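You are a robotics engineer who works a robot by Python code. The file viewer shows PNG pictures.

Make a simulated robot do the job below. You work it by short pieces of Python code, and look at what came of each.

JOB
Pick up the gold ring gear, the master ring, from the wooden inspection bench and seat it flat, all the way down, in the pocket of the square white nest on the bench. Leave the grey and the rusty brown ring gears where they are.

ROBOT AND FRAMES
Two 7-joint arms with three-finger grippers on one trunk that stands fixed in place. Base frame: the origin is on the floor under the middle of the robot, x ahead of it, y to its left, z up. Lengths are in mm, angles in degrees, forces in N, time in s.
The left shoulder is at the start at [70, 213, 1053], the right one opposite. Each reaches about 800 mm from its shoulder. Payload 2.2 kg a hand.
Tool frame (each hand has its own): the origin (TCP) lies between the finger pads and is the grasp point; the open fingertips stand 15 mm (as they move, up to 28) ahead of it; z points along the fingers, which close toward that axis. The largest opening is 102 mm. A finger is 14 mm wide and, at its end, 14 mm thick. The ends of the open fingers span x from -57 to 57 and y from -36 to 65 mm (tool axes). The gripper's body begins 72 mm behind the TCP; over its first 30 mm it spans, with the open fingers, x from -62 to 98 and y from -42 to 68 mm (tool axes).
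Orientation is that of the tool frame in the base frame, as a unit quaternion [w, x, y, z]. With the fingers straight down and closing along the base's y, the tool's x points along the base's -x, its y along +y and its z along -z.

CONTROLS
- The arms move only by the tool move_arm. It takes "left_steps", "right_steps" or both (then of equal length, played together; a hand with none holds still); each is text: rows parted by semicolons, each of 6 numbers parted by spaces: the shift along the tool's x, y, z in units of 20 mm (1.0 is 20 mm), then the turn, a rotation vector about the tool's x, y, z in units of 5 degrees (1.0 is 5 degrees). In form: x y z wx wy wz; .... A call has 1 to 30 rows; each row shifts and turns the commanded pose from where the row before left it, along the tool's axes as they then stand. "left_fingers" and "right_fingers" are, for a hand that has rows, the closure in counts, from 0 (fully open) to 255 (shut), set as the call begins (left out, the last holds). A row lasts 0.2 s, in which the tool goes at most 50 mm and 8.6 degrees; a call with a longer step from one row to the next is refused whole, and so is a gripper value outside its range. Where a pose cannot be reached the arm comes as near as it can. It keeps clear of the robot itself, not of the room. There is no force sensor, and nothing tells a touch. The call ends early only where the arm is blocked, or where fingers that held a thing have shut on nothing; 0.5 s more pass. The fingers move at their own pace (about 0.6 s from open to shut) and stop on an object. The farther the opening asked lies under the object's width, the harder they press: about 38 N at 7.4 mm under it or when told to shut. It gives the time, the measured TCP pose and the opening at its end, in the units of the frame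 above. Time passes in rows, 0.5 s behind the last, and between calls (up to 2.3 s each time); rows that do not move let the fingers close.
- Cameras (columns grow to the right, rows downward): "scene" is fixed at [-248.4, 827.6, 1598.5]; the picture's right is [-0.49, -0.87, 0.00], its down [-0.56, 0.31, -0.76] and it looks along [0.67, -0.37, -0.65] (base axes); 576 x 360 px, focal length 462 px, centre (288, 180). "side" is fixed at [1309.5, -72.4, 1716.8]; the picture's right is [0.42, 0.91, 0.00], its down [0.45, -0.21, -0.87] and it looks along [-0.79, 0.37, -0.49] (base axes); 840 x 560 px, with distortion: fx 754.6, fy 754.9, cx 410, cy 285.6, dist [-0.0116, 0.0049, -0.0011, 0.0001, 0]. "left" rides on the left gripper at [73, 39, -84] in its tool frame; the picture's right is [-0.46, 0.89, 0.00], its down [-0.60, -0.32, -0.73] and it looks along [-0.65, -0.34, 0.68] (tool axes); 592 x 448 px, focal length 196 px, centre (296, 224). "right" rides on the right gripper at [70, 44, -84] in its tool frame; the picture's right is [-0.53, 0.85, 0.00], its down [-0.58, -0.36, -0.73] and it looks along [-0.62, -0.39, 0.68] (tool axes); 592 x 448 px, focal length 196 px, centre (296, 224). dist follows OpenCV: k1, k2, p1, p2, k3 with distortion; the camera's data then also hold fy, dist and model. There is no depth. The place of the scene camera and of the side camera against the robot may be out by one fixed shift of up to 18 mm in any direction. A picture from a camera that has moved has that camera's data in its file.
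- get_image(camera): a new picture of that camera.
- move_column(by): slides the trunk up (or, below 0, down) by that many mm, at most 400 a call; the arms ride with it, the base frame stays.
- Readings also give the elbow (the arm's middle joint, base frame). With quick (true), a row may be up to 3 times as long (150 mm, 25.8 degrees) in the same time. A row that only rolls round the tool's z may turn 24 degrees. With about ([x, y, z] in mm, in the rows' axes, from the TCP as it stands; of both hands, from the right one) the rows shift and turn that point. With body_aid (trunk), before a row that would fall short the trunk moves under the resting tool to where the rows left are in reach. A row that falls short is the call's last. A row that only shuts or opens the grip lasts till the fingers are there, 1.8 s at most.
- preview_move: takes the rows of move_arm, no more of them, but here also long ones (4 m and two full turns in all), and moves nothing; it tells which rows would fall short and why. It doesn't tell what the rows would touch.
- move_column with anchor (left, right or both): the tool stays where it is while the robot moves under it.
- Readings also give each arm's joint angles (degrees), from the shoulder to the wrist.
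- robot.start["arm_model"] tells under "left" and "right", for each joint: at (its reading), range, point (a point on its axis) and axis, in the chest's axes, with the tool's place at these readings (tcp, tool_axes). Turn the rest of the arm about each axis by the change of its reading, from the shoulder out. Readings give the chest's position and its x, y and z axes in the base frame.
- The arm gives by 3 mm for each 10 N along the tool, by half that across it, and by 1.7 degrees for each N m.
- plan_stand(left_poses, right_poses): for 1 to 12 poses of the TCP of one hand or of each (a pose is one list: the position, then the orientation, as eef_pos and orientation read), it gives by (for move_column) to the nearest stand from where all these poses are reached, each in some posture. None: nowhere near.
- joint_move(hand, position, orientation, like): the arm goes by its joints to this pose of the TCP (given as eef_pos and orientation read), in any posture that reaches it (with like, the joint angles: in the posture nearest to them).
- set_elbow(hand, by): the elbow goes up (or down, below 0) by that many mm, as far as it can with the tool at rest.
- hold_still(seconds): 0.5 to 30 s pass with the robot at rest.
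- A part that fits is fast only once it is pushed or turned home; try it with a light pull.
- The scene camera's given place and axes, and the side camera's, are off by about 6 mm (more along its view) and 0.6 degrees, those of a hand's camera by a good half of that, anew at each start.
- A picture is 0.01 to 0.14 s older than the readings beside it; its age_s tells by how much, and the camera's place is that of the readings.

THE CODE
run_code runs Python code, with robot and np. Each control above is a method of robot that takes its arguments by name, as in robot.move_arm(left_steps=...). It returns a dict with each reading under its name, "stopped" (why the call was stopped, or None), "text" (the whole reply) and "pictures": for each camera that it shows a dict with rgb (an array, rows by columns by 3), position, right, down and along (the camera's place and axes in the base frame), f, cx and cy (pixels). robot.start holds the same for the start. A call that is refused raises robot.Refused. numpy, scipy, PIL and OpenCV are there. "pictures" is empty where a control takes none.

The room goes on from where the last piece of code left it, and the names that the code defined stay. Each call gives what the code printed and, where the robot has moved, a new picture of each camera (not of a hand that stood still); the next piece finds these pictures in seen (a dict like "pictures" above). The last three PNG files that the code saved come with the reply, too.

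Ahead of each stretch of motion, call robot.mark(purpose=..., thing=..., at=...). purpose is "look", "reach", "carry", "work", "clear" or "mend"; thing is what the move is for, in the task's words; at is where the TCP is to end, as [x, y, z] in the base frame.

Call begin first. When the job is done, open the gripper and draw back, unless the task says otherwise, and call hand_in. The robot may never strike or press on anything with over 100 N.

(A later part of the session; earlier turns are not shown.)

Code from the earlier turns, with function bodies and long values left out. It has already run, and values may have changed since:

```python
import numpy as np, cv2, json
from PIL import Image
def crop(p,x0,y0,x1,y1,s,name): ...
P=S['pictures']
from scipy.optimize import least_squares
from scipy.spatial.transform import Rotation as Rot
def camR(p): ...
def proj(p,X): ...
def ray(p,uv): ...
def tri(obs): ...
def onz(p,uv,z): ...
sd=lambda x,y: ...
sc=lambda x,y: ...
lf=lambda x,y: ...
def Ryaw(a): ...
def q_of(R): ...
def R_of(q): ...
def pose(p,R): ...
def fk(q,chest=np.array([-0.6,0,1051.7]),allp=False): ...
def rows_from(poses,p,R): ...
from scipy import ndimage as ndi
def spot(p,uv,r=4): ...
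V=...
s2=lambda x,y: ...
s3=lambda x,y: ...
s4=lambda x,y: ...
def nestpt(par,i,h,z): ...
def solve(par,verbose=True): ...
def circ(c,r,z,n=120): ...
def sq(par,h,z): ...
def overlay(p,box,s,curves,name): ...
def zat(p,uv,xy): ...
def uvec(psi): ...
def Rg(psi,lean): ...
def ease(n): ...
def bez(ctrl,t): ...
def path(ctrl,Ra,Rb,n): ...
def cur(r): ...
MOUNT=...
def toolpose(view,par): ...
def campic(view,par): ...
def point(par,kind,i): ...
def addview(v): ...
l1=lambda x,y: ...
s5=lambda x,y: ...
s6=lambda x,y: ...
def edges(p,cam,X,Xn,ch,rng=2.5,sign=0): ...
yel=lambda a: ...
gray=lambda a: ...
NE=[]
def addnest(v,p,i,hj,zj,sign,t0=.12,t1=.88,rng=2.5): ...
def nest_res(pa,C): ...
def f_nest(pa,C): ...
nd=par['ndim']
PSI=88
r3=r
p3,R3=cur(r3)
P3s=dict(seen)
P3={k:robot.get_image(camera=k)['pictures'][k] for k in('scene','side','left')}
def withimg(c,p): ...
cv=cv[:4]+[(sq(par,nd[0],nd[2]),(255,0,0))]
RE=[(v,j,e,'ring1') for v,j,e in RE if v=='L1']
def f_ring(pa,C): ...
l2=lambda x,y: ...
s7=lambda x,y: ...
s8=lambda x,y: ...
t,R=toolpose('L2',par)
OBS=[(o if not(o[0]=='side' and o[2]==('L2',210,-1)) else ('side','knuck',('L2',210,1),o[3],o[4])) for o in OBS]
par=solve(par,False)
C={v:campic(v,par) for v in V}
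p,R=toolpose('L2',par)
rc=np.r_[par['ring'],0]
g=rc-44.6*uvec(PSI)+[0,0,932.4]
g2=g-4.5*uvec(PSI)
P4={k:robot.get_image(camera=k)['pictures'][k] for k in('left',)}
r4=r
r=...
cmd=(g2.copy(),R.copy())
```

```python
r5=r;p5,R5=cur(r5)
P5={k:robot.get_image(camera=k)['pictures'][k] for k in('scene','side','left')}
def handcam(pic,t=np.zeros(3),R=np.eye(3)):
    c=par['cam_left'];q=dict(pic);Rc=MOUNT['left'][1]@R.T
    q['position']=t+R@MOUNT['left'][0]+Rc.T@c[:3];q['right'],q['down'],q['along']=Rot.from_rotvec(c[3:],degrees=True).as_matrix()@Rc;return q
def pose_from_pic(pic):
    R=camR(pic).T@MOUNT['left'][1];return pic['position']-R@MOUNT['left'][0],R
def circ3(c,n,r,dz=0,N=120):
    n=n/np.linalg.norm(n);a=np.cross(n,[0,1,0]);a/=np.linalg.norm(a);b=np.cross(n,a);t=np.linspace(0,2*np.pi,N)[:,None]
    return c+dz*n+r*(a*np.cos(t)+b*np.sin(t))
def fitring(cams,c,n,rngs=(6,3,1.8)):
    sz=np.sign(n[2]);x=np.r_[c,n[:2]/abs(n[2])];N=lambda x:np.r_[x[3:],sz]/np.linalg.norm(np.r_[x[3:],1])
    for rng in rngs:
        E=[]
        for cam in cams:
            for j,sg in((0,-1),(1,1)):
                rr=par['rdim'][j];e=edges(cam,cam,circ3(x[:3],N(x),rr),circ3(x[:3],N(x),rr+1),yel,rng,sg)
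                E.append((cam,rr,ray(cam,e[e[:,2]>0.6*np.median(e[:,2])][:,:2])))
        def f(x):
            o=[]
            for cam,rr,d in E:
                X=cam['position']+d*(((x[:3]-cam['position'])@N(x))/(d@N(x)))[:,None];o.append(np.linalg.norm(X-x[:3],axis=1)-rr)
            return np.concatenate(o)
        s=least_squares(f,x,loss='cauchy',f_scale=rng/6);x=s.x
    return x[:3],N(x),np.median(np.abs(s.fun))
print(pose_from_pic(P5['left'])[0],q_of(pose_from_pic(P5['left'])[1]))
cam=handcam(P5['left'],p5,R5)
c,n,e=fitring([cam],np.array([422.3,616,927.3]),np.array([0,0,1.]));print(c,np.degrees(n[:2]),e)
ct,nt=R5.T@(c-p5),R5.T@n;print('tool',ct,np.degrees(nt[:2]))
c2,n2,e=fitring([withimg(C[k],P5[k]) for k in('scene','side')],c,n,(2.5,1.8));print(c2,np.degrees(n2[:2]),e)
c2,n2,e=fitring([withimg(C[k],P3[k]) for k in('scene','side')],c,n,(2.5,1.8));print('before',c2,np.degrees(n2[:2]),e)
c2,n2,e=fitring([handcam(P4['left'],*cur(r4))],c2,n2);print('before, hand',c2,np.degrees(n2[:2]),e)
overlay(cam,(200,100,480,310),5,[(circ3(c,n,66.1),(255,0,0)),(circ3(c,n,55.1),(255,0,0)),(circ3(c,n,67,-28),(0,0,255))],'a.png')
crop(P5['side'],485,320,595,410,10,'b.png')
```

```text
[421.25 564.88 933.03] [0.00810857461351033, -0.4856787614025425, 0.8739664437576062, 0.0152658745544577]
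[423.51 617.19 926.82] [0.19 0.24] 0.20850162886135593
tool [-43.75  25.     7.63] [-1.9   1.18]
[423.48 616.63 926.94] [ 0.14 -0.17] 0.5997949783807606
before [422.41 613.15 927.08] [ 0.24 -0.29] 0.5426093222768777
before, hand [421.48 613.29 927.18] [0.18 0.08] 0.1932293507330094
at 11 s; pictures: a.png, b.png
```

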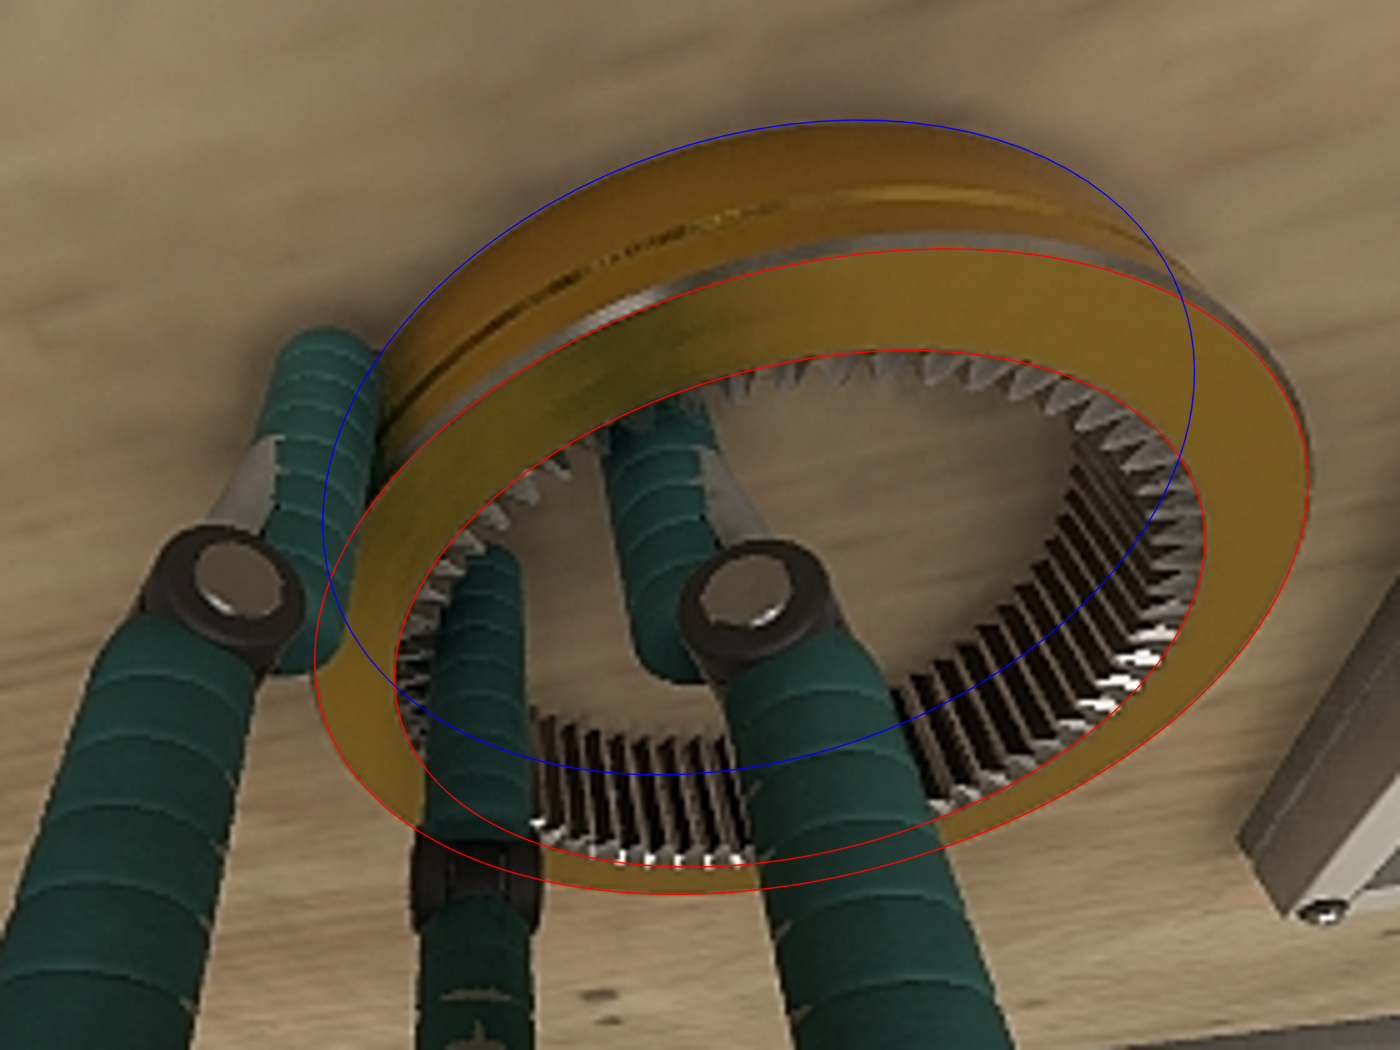

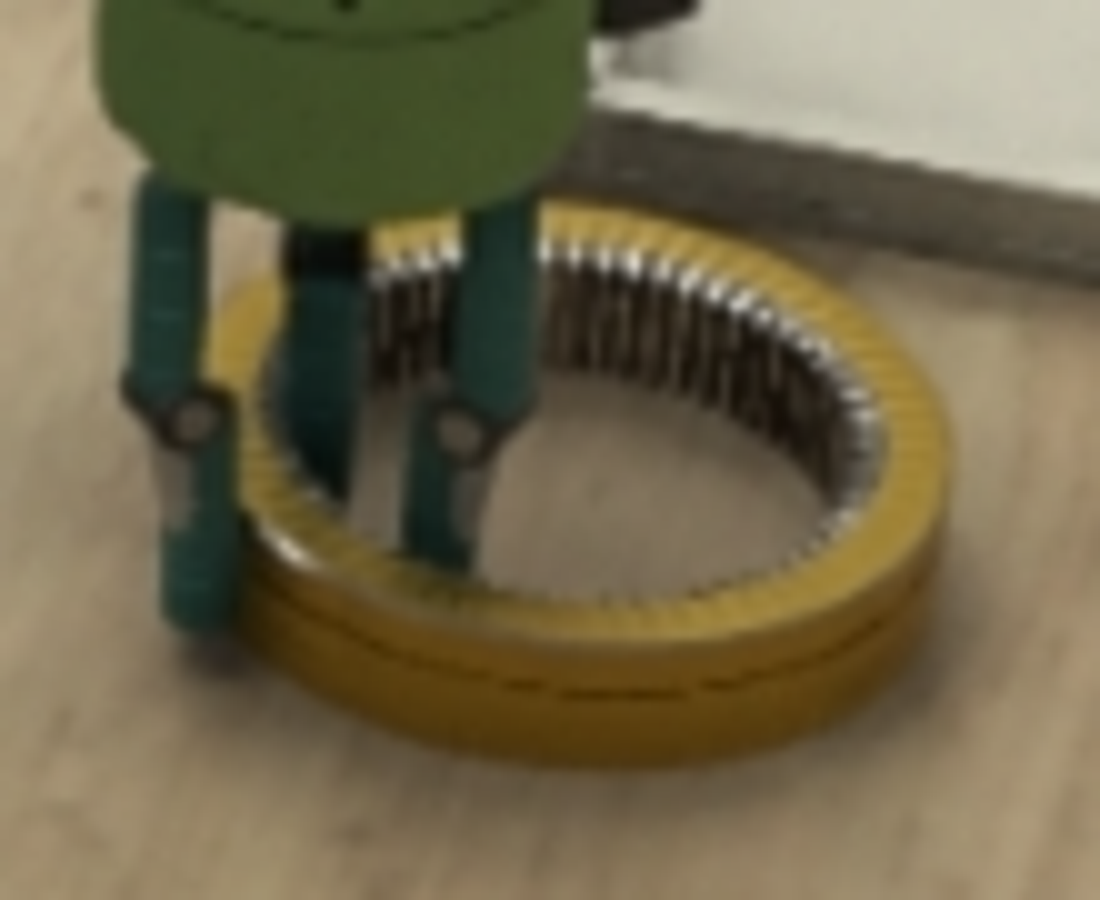

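```python
p,R=cmd
up=p+[-14,24,50]
robot.mark(purpose='carry',thing='gold ring gear',at=up.tolist())
r=robot.move_arm(left_steps=rows_from(path([p,p+[0,0,40],up],R,R,7),p,R));print(r['text']);print(up)
cmd=(up.copy(),R.copy())
def look(r,ct,nt):
    Pn={k:robot.get_image(camera=k)['pictures'][k] for k in('left','scene','side')}
    p,R=cur(r);cam=handcam(Pn['left'],p,R)
    c,n,e=fitring([cam],p+R@ct,R@nt);ct,nt=R.T@(c-p),R.T@n
    print('pic pose',pose_from_pic(Pn['left'])[0],'lean',np.degrees(R[:2,2]))
    print('hand ',c,np.degrees(n[:2]),round(e,2),'tool',ct,np.degrees(nt[:2]))
    c2,n2,e=fitring([withimg(C[k],Pn[k]) for k in('scene','side')],c,n,(2.5,1.8));print('fixed',c2,np.degrees(n2[:2]),round(e,2))
    return Pn,cam,c,n,ct,nt
r6=r;P6,cam,c,n,ct,nt=look(r,ct,nt)
overlay(cam,(200,100,480,310),4,[(circ3(c,n,66.1),(255,0,0)),(circ3(c,n,55.1),(255,0,0)),(circ3(c,n,67,-28),(0,0,255))],'a.png')
```

```text
clock: 12.8
left_eef_pos: [408.8, 590.5, 979.4]
left_orientation: [0.014, -0.487, 0.873, 0.021]
left_width: 30.6
left_joint angles: [-26.8, 121.6, -7.3, 74.1, 127.7, -65.6, 40.3]
left_elbow: [166.0, 472.4, 1286.4]
right_eef_pos: [415.4, 10.1, 1303.0]
right_orientation: [-0.001, 0.0, 1.0, -0.001]
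right_width: 99.7
right_joint angles: [136.9, 2.1, -91.8, 54.7, -49.1, 115.2, -118.6]
right_elbow: [276.1, -195.0, 1382.9]
left joints allow a turn about the tool's z of: [220.0, -150.0]
trunk travel left (down, up): [-700.0, 240.0]
chest position: [2.2, 3.6, 1161.6]
chest axes: [[1.0, 0.0, -0.0012], [0.0, 1.0, -0.002], [0.0012, 0.002, 1.0]]
[406.41 588.47 982.4 ]
pic pose [409.08 588.52 981.21] lean [0.23 2.88]
hand  [410.56 641.07 974.51] [-0.34 -0.72] 0.2 tool [-43.68  24.92   7.44] [-1.78  1.24]
fixed [410.43 641.63 974.  ] [-0.08 -0.27] 0.45
at 13 s; pictures: scene, left, side, a.png
```

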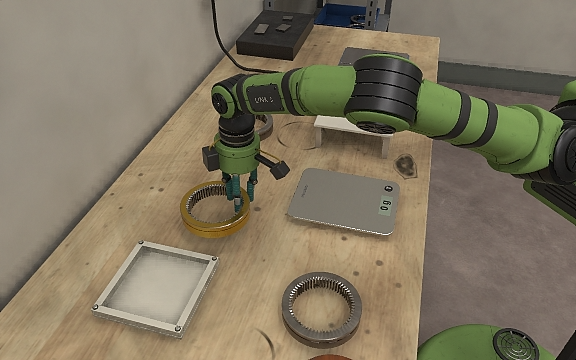

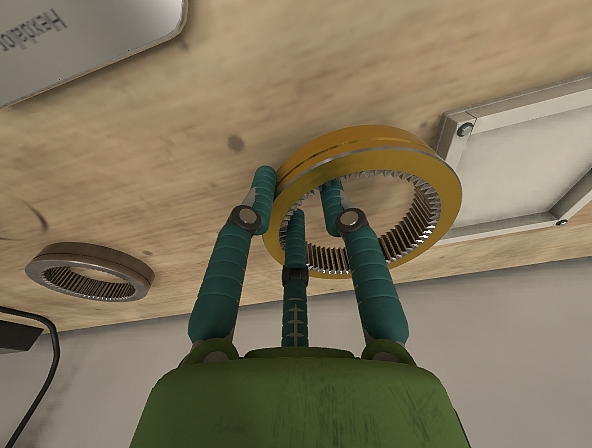

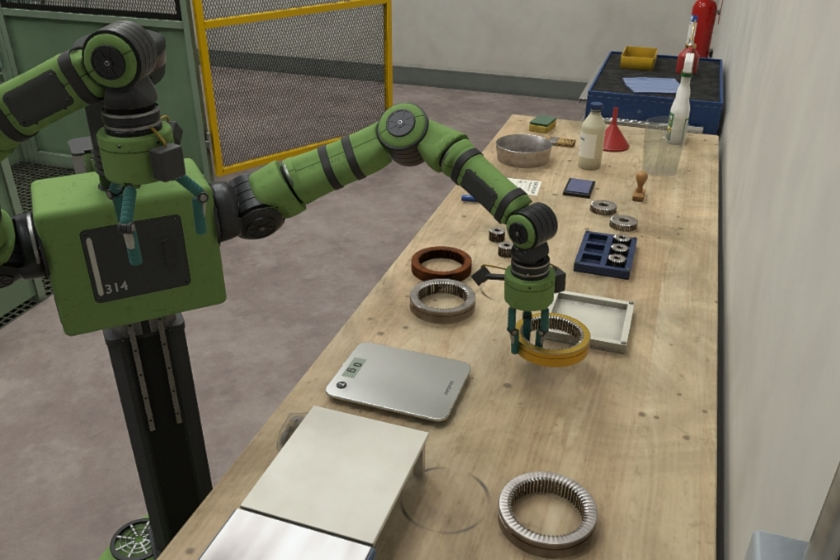

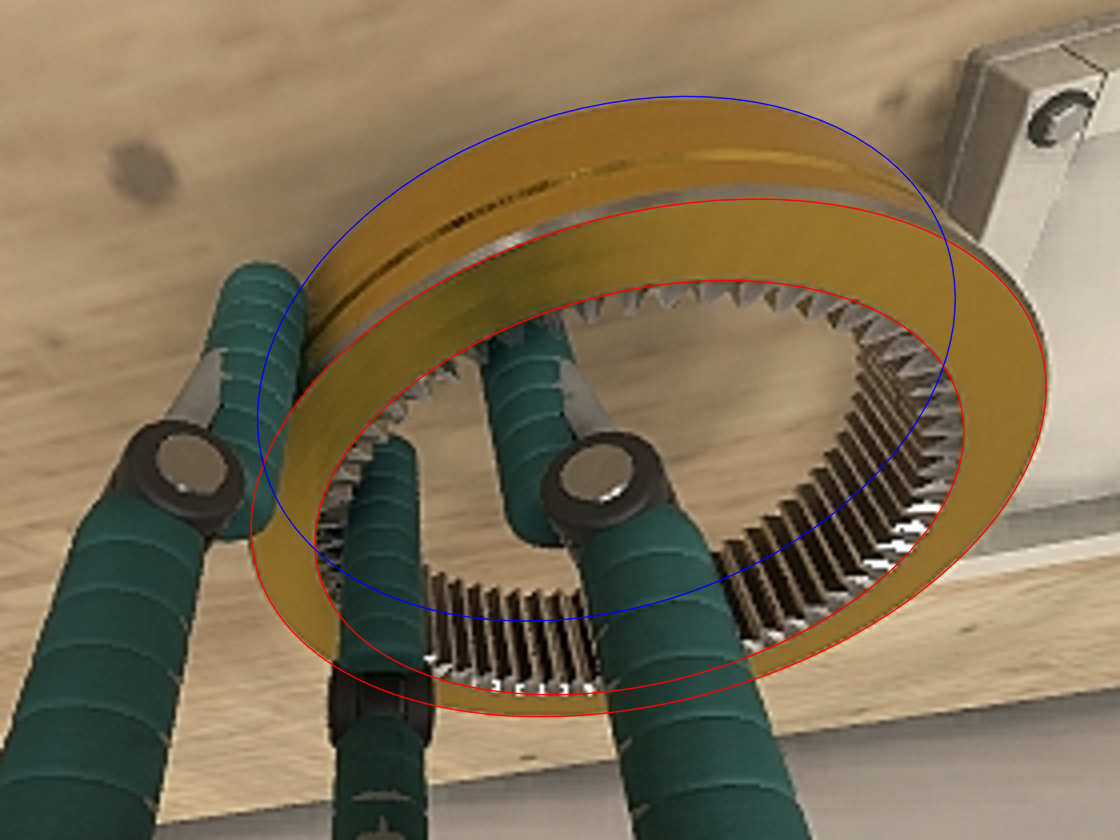

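```python
p,R=cmd
hov=p+np.r_[par['nest'][:2],957]-np.array([410.4,641.6,974.3])
rows=rows_from(path([p,np.r_[hov[:2],p[2]+2],hov],R,R,11),p,R)
pv=robot.preview_move(left_steps=rows+'; '+rows_from([(hov+[0,0,-25],R),(hov+[1,6,-25],R),(hov+[1,6,15],R)],hov,R));print(pv['text'])
if 'every row' in pv['text']:
    robot.mark(purpose='carry',thing='gold ring gear',at=hov.tolist())
    r=robot.move_arm(left_steps=rows);print(r['text']);print(hov)
    cmd=(hov.copy(),R.copy())
    r7=r;P7,cam,c,n,ct,nt=look(r,ct,nt)
    nd=par['ndim']
    cv=[(circ3(c,n,66.1),(255,0,0)),(circ3(c,n,67,-28),(0,0,255)),(sq(par,nd[0],nd[2]),(0,255,0))]
    overlay(cam,(150,50,520,320),4,cv,'a.png')
    overlay(withimg(C['side'],P7['side']),(520,250,660,370),8,cv,'b.png');overlay(withimg(C['scene'],P7['scene']),(80,200,240,350),7,cv,'c.png')
```

```text
every row is in reach
clock: 15.8
left_eef_pos: [320.4, 738.7, 962.9]
left_orientation: [0.011, -0.484, 0.874, 0.025]
left_width: 30.6
left_joint angles: [-42.2, 111.3, -3.1, 35.5, 136.0, -76.5, 6.7]
left_elbow: [164.4, 494.0, 1212.4]
right_eef_pos: [415.7, 12.0, 1305.5]
right_orientation: [0.0, 0.0, 1.0, -0.001]
right_width: 99.7
right_joint angles: [139.3, 0.3, -95.1, 50.2, -46.5, 116.3, -121.7]
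right_elbow: [269.8, -188.6, 1377.9]
left joints allow a turn about the tool's z of: [180.0, -170.0]
trunk travel left (down, up): [-687.0, 253.0]
chest position: [0.6, 3.3, 1148.8]
chest axes: [[1.0, 0.0, -0.001], [0.0, 1.0, -0.0025], [0.001, 0.0025, 1.0]]
[320.14 737.8  965.1 ]
pic pose [321.06 736.63 962.51] lean [-0.29  3.12]
hand  [322.39 789.35 958.16] [ 0.19 -0.91] 0.2 tool [-43.72  24.99   7.48] [-1.82  1.25]
fixed [322.01 788.4  958.27] [ 0.22 -1.46] 0.41
at 16 s; pictures: scene, left, side, a.png, b.png, c.png
```

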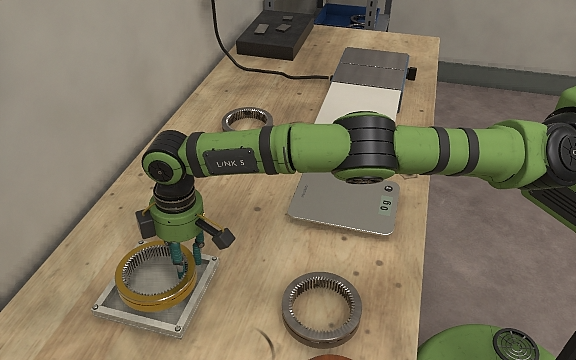

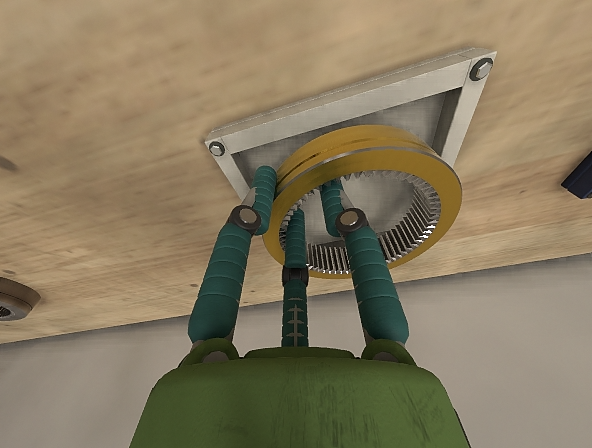

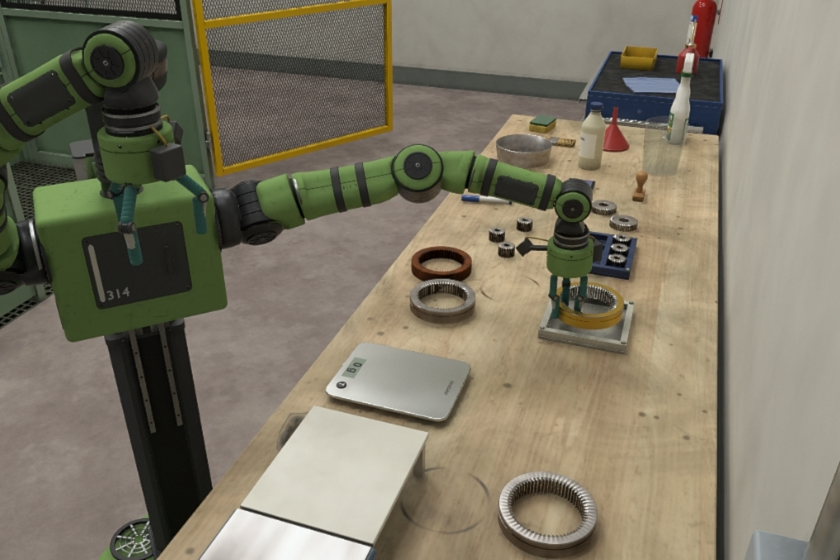

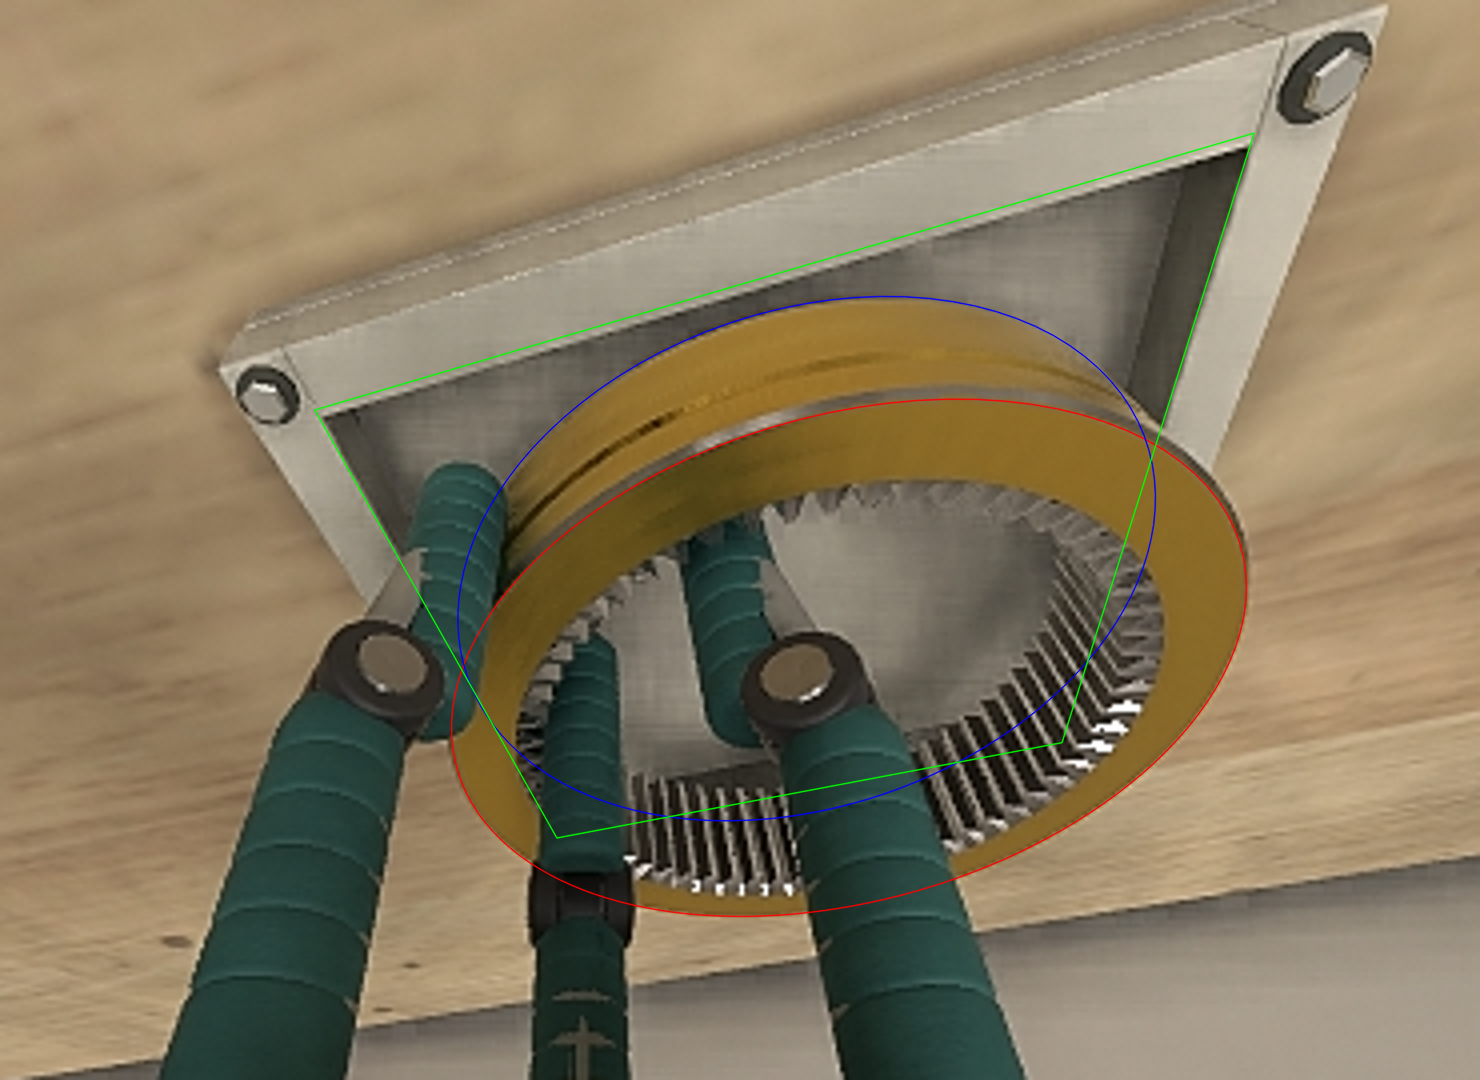

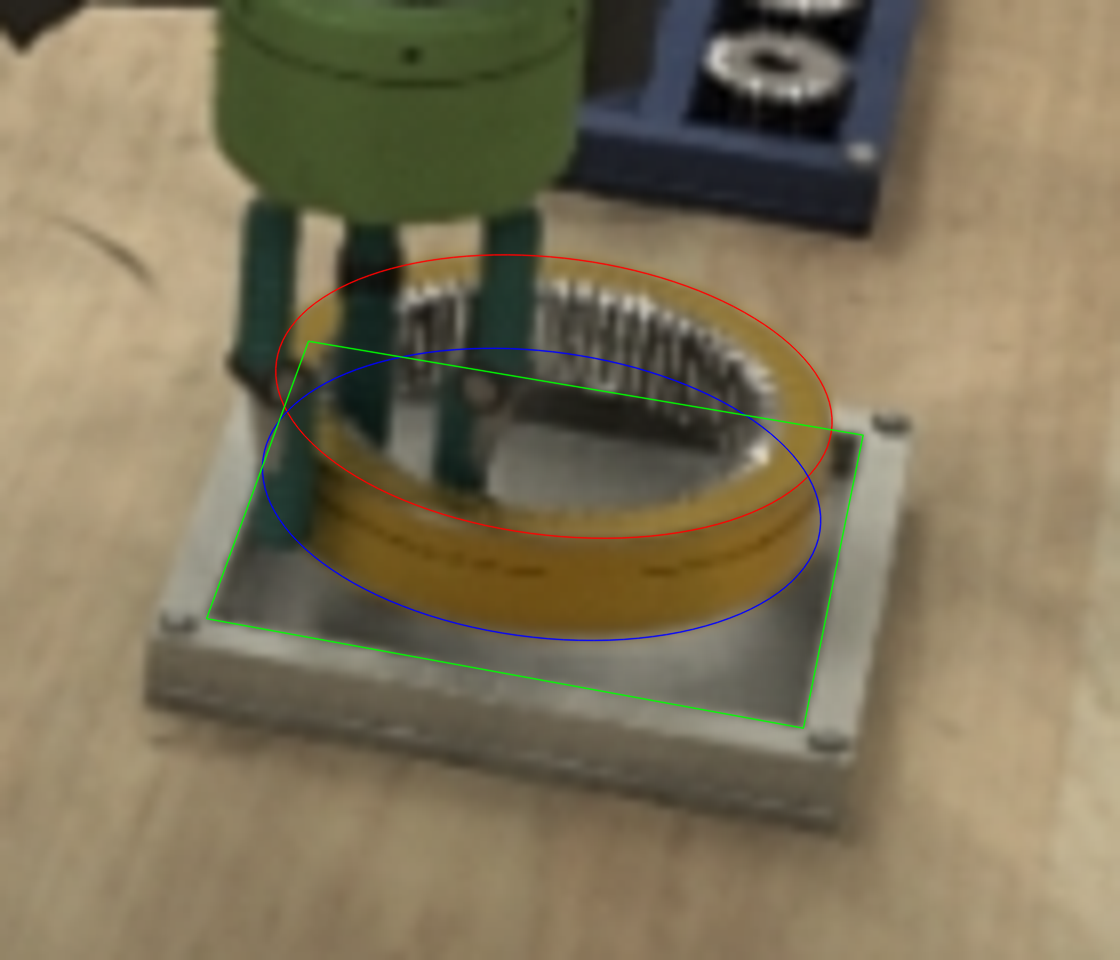

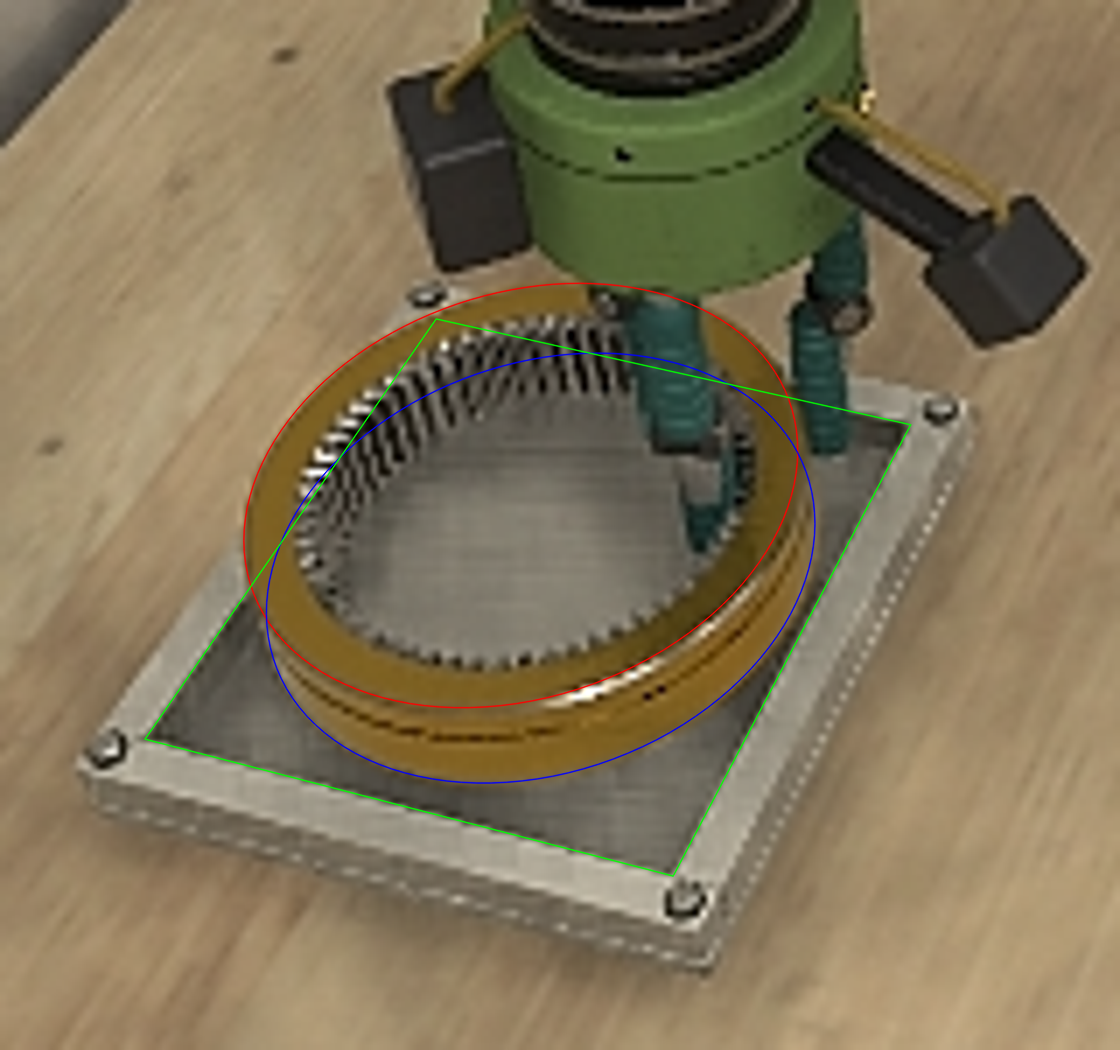

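```python
def fittool(pic,p,R,segs):
    x=np.zeros(6)
    TP=lambda x:(p+x[:3],Rot.from_rotvec(x[3:],degrees=True).as_matrix()@R)
    for rng in(5,2.5):
        cam=handcam(pic,*TP(x));E=[]
        for i,hj,sg,t0,t1 in segs:
            t=np.linspace(t0,t1,14)[:,None];h,z=par['ndim'][hj],par['ndim'][2]
            L=lambda h:nestpt(par,i,h,z)*(1-t)+nestpt(par,i+1,h,z)*t
            e=edges(pic,cam,L(h),L(h+1),lambda a:a[...,2],rng,sg)
            if len(e):E.append((i,h,z,e[:,:2]))
        def f(x,parts=False):
            cam=handcam(pic,*TP(x));o=[]
            for i,h,z,e in E:
                a=np.radians(par['nest'][2]-90*i-45);o.append(((onz(cam,e,z)[:,:2]-par['nest'][:2])@[np.cos(a),np.sin(a)]-h)/.4)
            return o if parts else np.concatenate(o+[x/[1.5,1.5,1.5,.2,.2,.3]])
        x=least_squares(f,x,loss='soft_l1').x
    print('tool corr',x,[float(round(np.median(o)*.4,2)) for o in f(x,True)]);return TP(x)
segs=[(1,0,1,.08,.92),(0,0,1,.75,.96),(0,1,-1,.68,.9),(2,0,1,.03,.33),(2,1,-1,.1,.38)]
pt,Rt=fittool(P7['left'],*cur(r7),segs)
c=pt+Rt@ct;n=Rt@nt;print('tcp',pt,'ring top',c,'bottom',c-28*n,np.degrees(n[:2]),'nest',par['nest'])
f=pt+Rt@np.array([23*np.cos(np.radians(-30)),23*np.sin(np.radians(-30)),28]);print('outer finger',f,f[:2]-c[:2])
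```

```text
tool corr [-0.77 -1.41  0.33  0.02  0.01  0.04] [-0.02, 0.19, -0.23, 0.21, -0.17]
tcp [319.63 737.29 963.23] ring top [321.59 787.95 958.5 ] bottom [321.49 788.4  930.51] [ 0.2  -0.93] nest [324.14 790.94   0.29]
outer finger [318.68 715.87 934.02] [ -2.91 -72.07]
at 16 s; pictures: none, as the robot has not moved
```

```python
p,R=cmd
d=np.array([2.5,2.3,0])
poses=[(p+d*a+[0,0,-z],R) for a,z in((.5,1),(.9,3),(1,6),(1,10),(1,14.5),(1,18.5),(1,21.5),(1,23.7),(1,25.2),(1,26))]
seat=poses[-1][0]
pv=robot.preview_move(left_steps=rows_from(poses+[(seat+[1,4,0],R),(seat+[1,4,30],R)],p,R));print(pv['text'])
if 'every row' in pv['text']:
    robot.mark(purpose='carry',thing='gold ring gear',at=seat.tolist())
    r=robot.move_arm(left_steps=rows_from(poses,p,R));print(r['text']);print(seat)
    cmd=(seat.copy(),R.copy())
    r8=r;P8,cam,c,n,ct,nt=look(r,ct,nt)
    pt,Rt=fittool(P8['left'],*cur(r8),[(1,0,1,.05,.25),(1,0,1,.7,.95),(0,0,1,.85,.96),(0,1,-1,.72,.9),(2,0,1,.03,.3),(2,1,-1,.1,.38)])
    c=pt+Rt@ct;n=Rt@nt;print('tcp',pt,'ring top',c,'bottom',c-28*n,np.degrees(n[:2]))
    crop(P8['left'],150,70,520,320,4,'a.png');crop(P8['side'],520,250,660,370,8,'b.png');crop(P8['scene'],80,200,240,350,7,'c.png')
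```

```text
every row is in reach
clock: 18.3
left_eef_pos: [323.3, 739.2, 941.4]
left_orientation: [0.015, -0.484, 0.875, 0.026]
left_width: 30.6
left_joint angles: [-49.1, 110.5, 1.0, 34.3, 137.8, -74.0, 6.1]
left_elbow: [169.5, 495.8, 1199.2]
right_eef_pos: [413.8, 7.7, 1304.3]
right_orientation: [0.0, 0.0, 1.0, 0.0]
right_width: 99.7
right_joint angles: [140.7, 0.2, -98.3, 50.4, -43.9, 115.1, -122.9]
right_elbow: [265.3, -186.8, 1379.7]
left joints allow a turn about the tool's z of: [180.0, -170.0]
trunk travel left (down, up): [-687.0, 253.0]
chest position: [-0.0, 1.1, 1151.5]
chest axes: [[1.0, 0.0, -0.0002], [0.0, 1.0, -0.0008], [0.0002, 0.0008, 1.0]]
[322.64 740.1  939.1 ]
pic pose [323.59 738.21 942.12] lean [0.06 3.44]
hand  [325.41 789.76 936.98] [-0.13 -1.25] 0.22 tool [-43.65  24.9    7.45] [-1.82  1.22]
fixed [324.3  788.54 936.86] [-0.19 -1.47] 0.52
tool corr [-1.61 -1.75  0.02 -0.02 -0.    0.08] [0.01, -0.0, 0.24, -0.25, 0.19, -0.19]
tcp [321.69 737.45 941.42] ring top [323.74 788.01 936.97] bottom [323.8  788.61 908.98] [-0.13 -1.22]
at 18 s; pictures: scene, left, side, a.png, b.png, c.png
```

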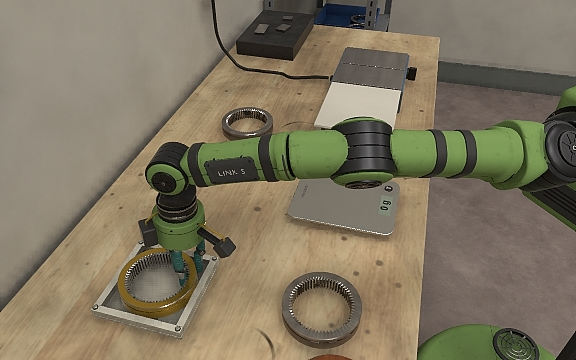

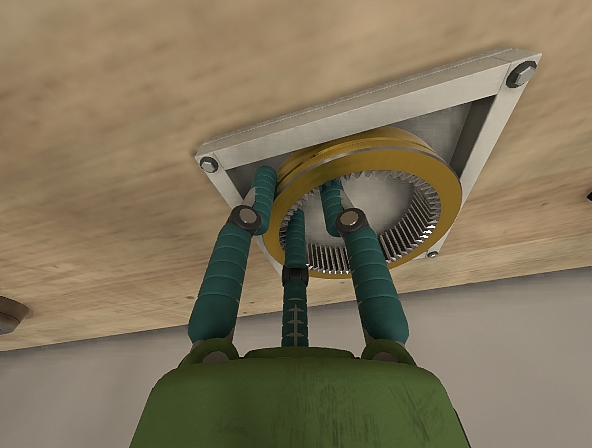

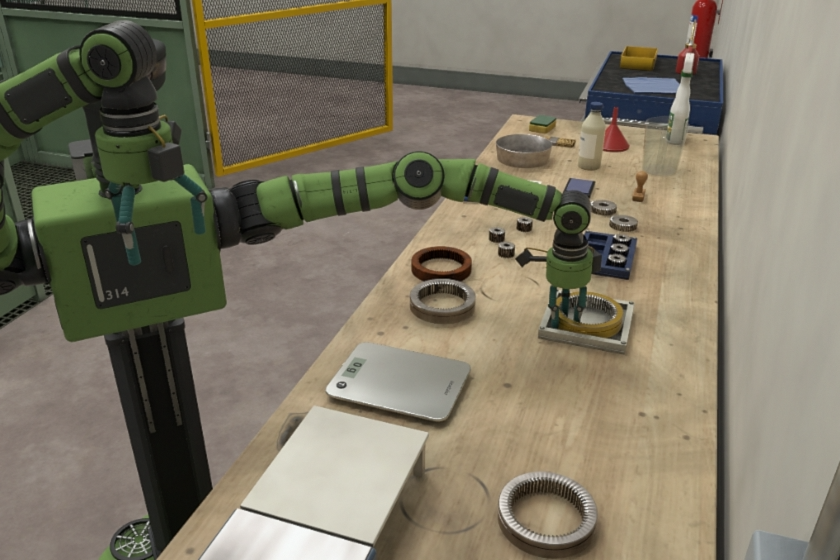

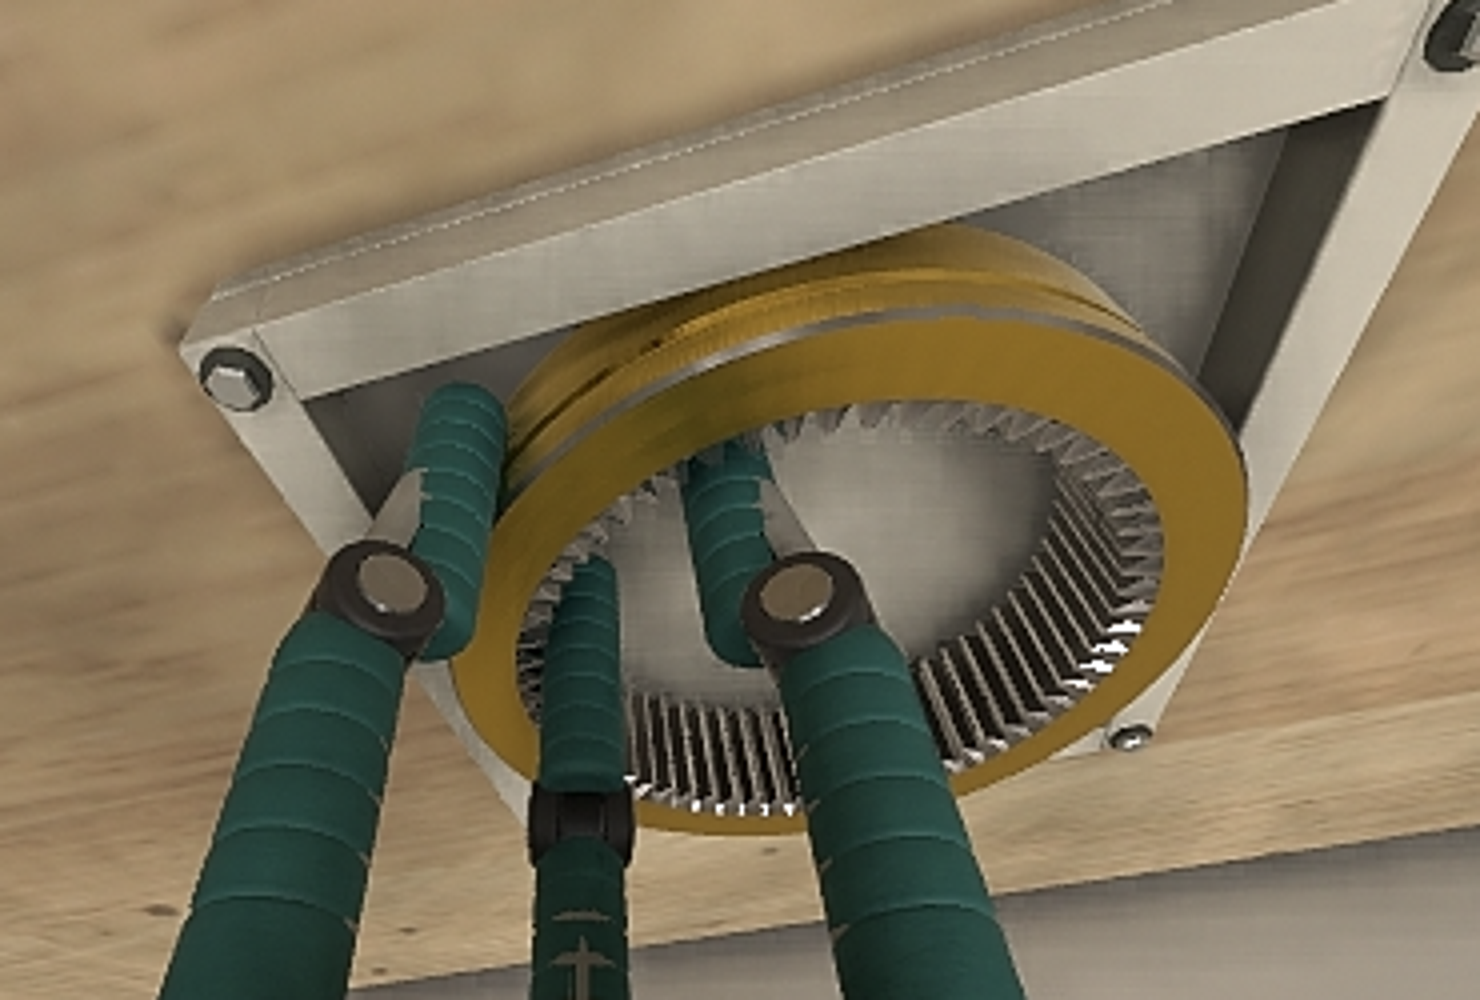

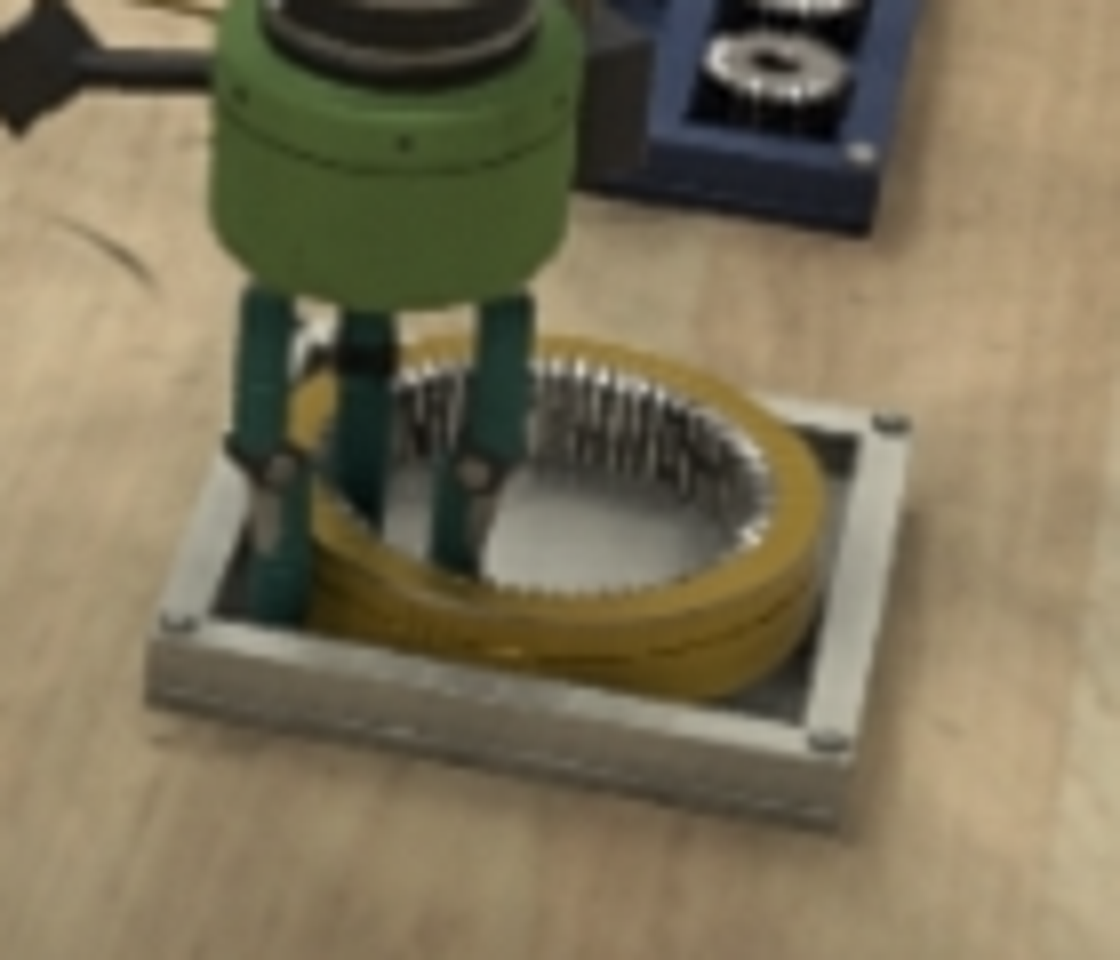

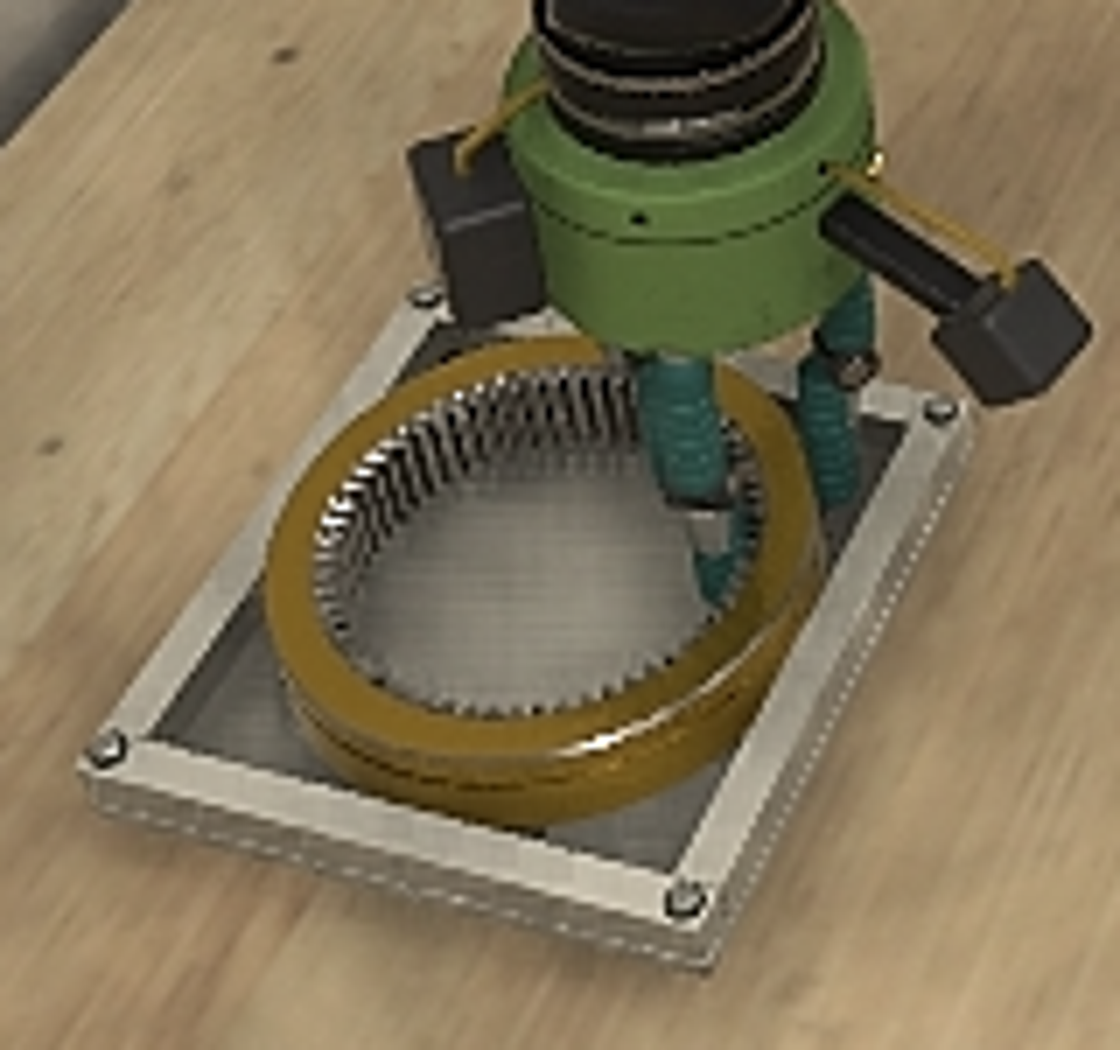

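```python
p,R=cmd
rel=p+[0.6,4.2,0.5];end=np.array([295,655,1090.])
robot.mark(purpose='clear',thing='gold ring gear',at=end.tolist())
r=robot.move_arm(left_steps=rows_from([(p+(rel-p)*a,R) for a in(.05,.5,1)],p,R),left_fingers=136);print(r['stopped'],r['left_eef_pos'],r['left_width'],r['chest position'])
r9=r;P9,cam,c,n,ct9,nt9=look(r,R.T@(np.array([323.9,788.6,935.3])-np.array(r['left_eef_pos'])+[1,1.5,0]),R.T@np.array([0,0,1.]))
Rf=r['left_width']/2+7;ok=r['stopped'] is None and r['left_width']>42
for a in(-30,90,210):
    ds=[]
    for z in(6,27):
        v=np.array([Rf*np.cos(np.radians(a)),Rf*np.sin(np.radians(a)),z])-ct9;ds.append(np.linalg.norm(v-(v@nt9)*nt9))
    print(a,np.array(ds));ok&=(ds[1]>73.8 if a==-30 else ds[1]<43.3)
if ok:
    poses=[(rel+[0,0,z],R) for z in(3,11,23,38)]
    a=poses[-1][0];poses+=[(bez([a,a+[0,0,60],end],t),R) for t in(.16,.34,.52,.69,.83,.93,.985,1)]
    r=robot.move_arm(left_steps=rows_from(poses,rel,R));print(r['text']);cmd=(end,R)
else: cmd=(rel,R)
```

```text
None [324.4, 744.8, 938.5] 45.3 [0.7, 0.6, 1150.5]
pic pose [323.42 743.4  938.56] lean [0.02 3.28]
hand  [325.07 788.82 935.14] [0.14 0.06] 0.2 tool [-37.42  22.69   5.87] [-2.92  1.65]
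fixed [324.24 788.7  935.12] [0.22 0.03] 0.63
-30 [73.28 72.05]
90 [38.02 37.09]
210 [39.27 38.38]
at 20 s; pictures: scene, left, side
```

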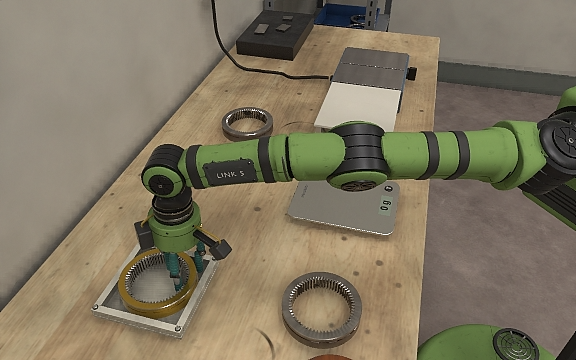

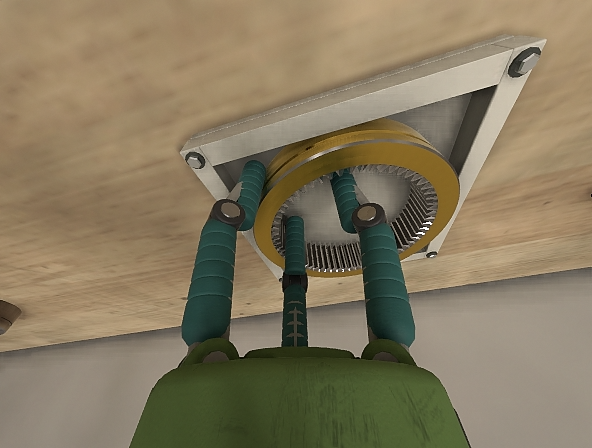

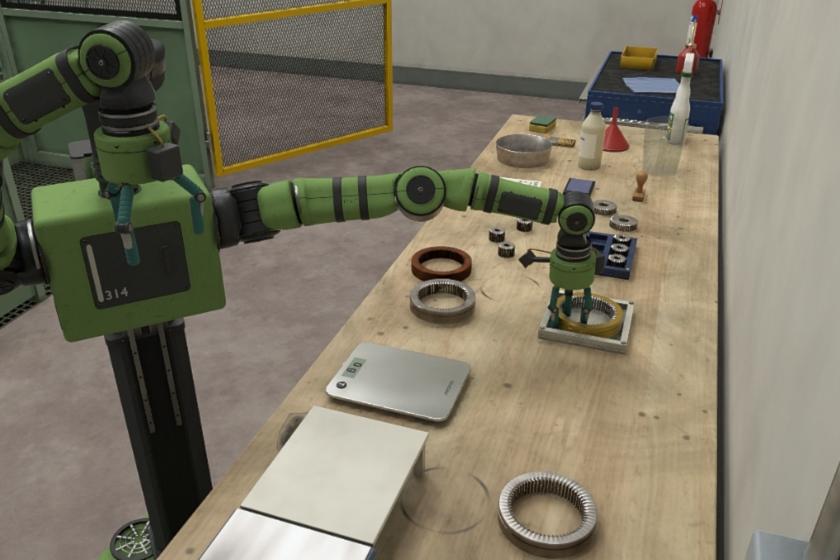

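```python
p,R=cmd
robot.mark(purpose='clear',thing='gold ring gear',at=end.tolist())
poses=[(p+[-.4*a,-3*a,z],R) for a,z in((.7,2),(1,9),(1,21),(1,35),(1.3,47))]
r=robot.move_arm(left_steps=rows_from(poses,p,R));print(r['stopped'],r['left_eef_pos'],r['chest position'])
a=poses[-1][0]
if r['stopped'] is None and r['left_eef_pos'][2]>978 and abs(r['chest position'][1])<2:
    poses=[(bez([a,a+[0,-8,55],end],t),R) for t in(.14,.32,.52,.71,.86,.96,1)]
    r=robot.move_arm(left_steps=rows_from(poses,a,R),left_fingers=0);print(r['text'])
pe,Re=cur(r)
PE,cam,c,n,_,_=look(r,Re.T@(np.array([324.3,788.7,935.1])-pe),Re.T@np.array([0,0,1.]))
crop(PE['side'],520,260,660,370,8,'a.png');crop(PE['scene'],80,220,240,350,7,'b.png')
Image.fromarray(cv2.absdiff(PE['side']['rgb'],P['side']['rgb'])).save('c.png')
```

```text
None [322.8, 741.8, 985.7] [0.4, 0.5, 1150.5]
clock: 22.9
left_eef_pos: [296.0, 658.1, 1088.3]
left_orientation: [0.014, -0.485, 0.874, 0.026]
left_width: 99.8
left_joint angles: [7.1, 123.3, -30.2, 70.2, 125.5, -82.0, 25.2]
left_elbow: [77.1, 472.1, 1314.6]
right_eef_pos: [412.1, 8.4, 1304.5]
right_orientation: [0.0, 0.0, 1.0, 0.0]
right_width: 99.7
right_joint angles: [140.2, 1.3, -98.3, 53.4, -43.9, 113.5, -121.7]
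right_elbow: [265.5, -193.5, 1387.8]
left joints allow a turn about the tool's z of: [200.0, -160.0]
trunk travel left (down, up): [-696.0, 244.0]
chest position: [0.7, 0.1, 1158.2]
chest axes: [[1.0, 0.0, -0.0001], [0.0, 1.0, -0.0001], [0.0001, 0.0001, 1.0]]
pic pose [ 296.66  656.42 1088.16] lean [-0.04  3.38]
hand  [323.62 791.01 935.68] [0.36 0.63] 0.45 tool [-119.62   41.9   160.18] [-3.57  1.86]
fixed [324.21 788.72 935.2 ] [0.31 0.23] 0.52
at 23 s; pictures: scene, left, side, a.png, b.png, c.png
```

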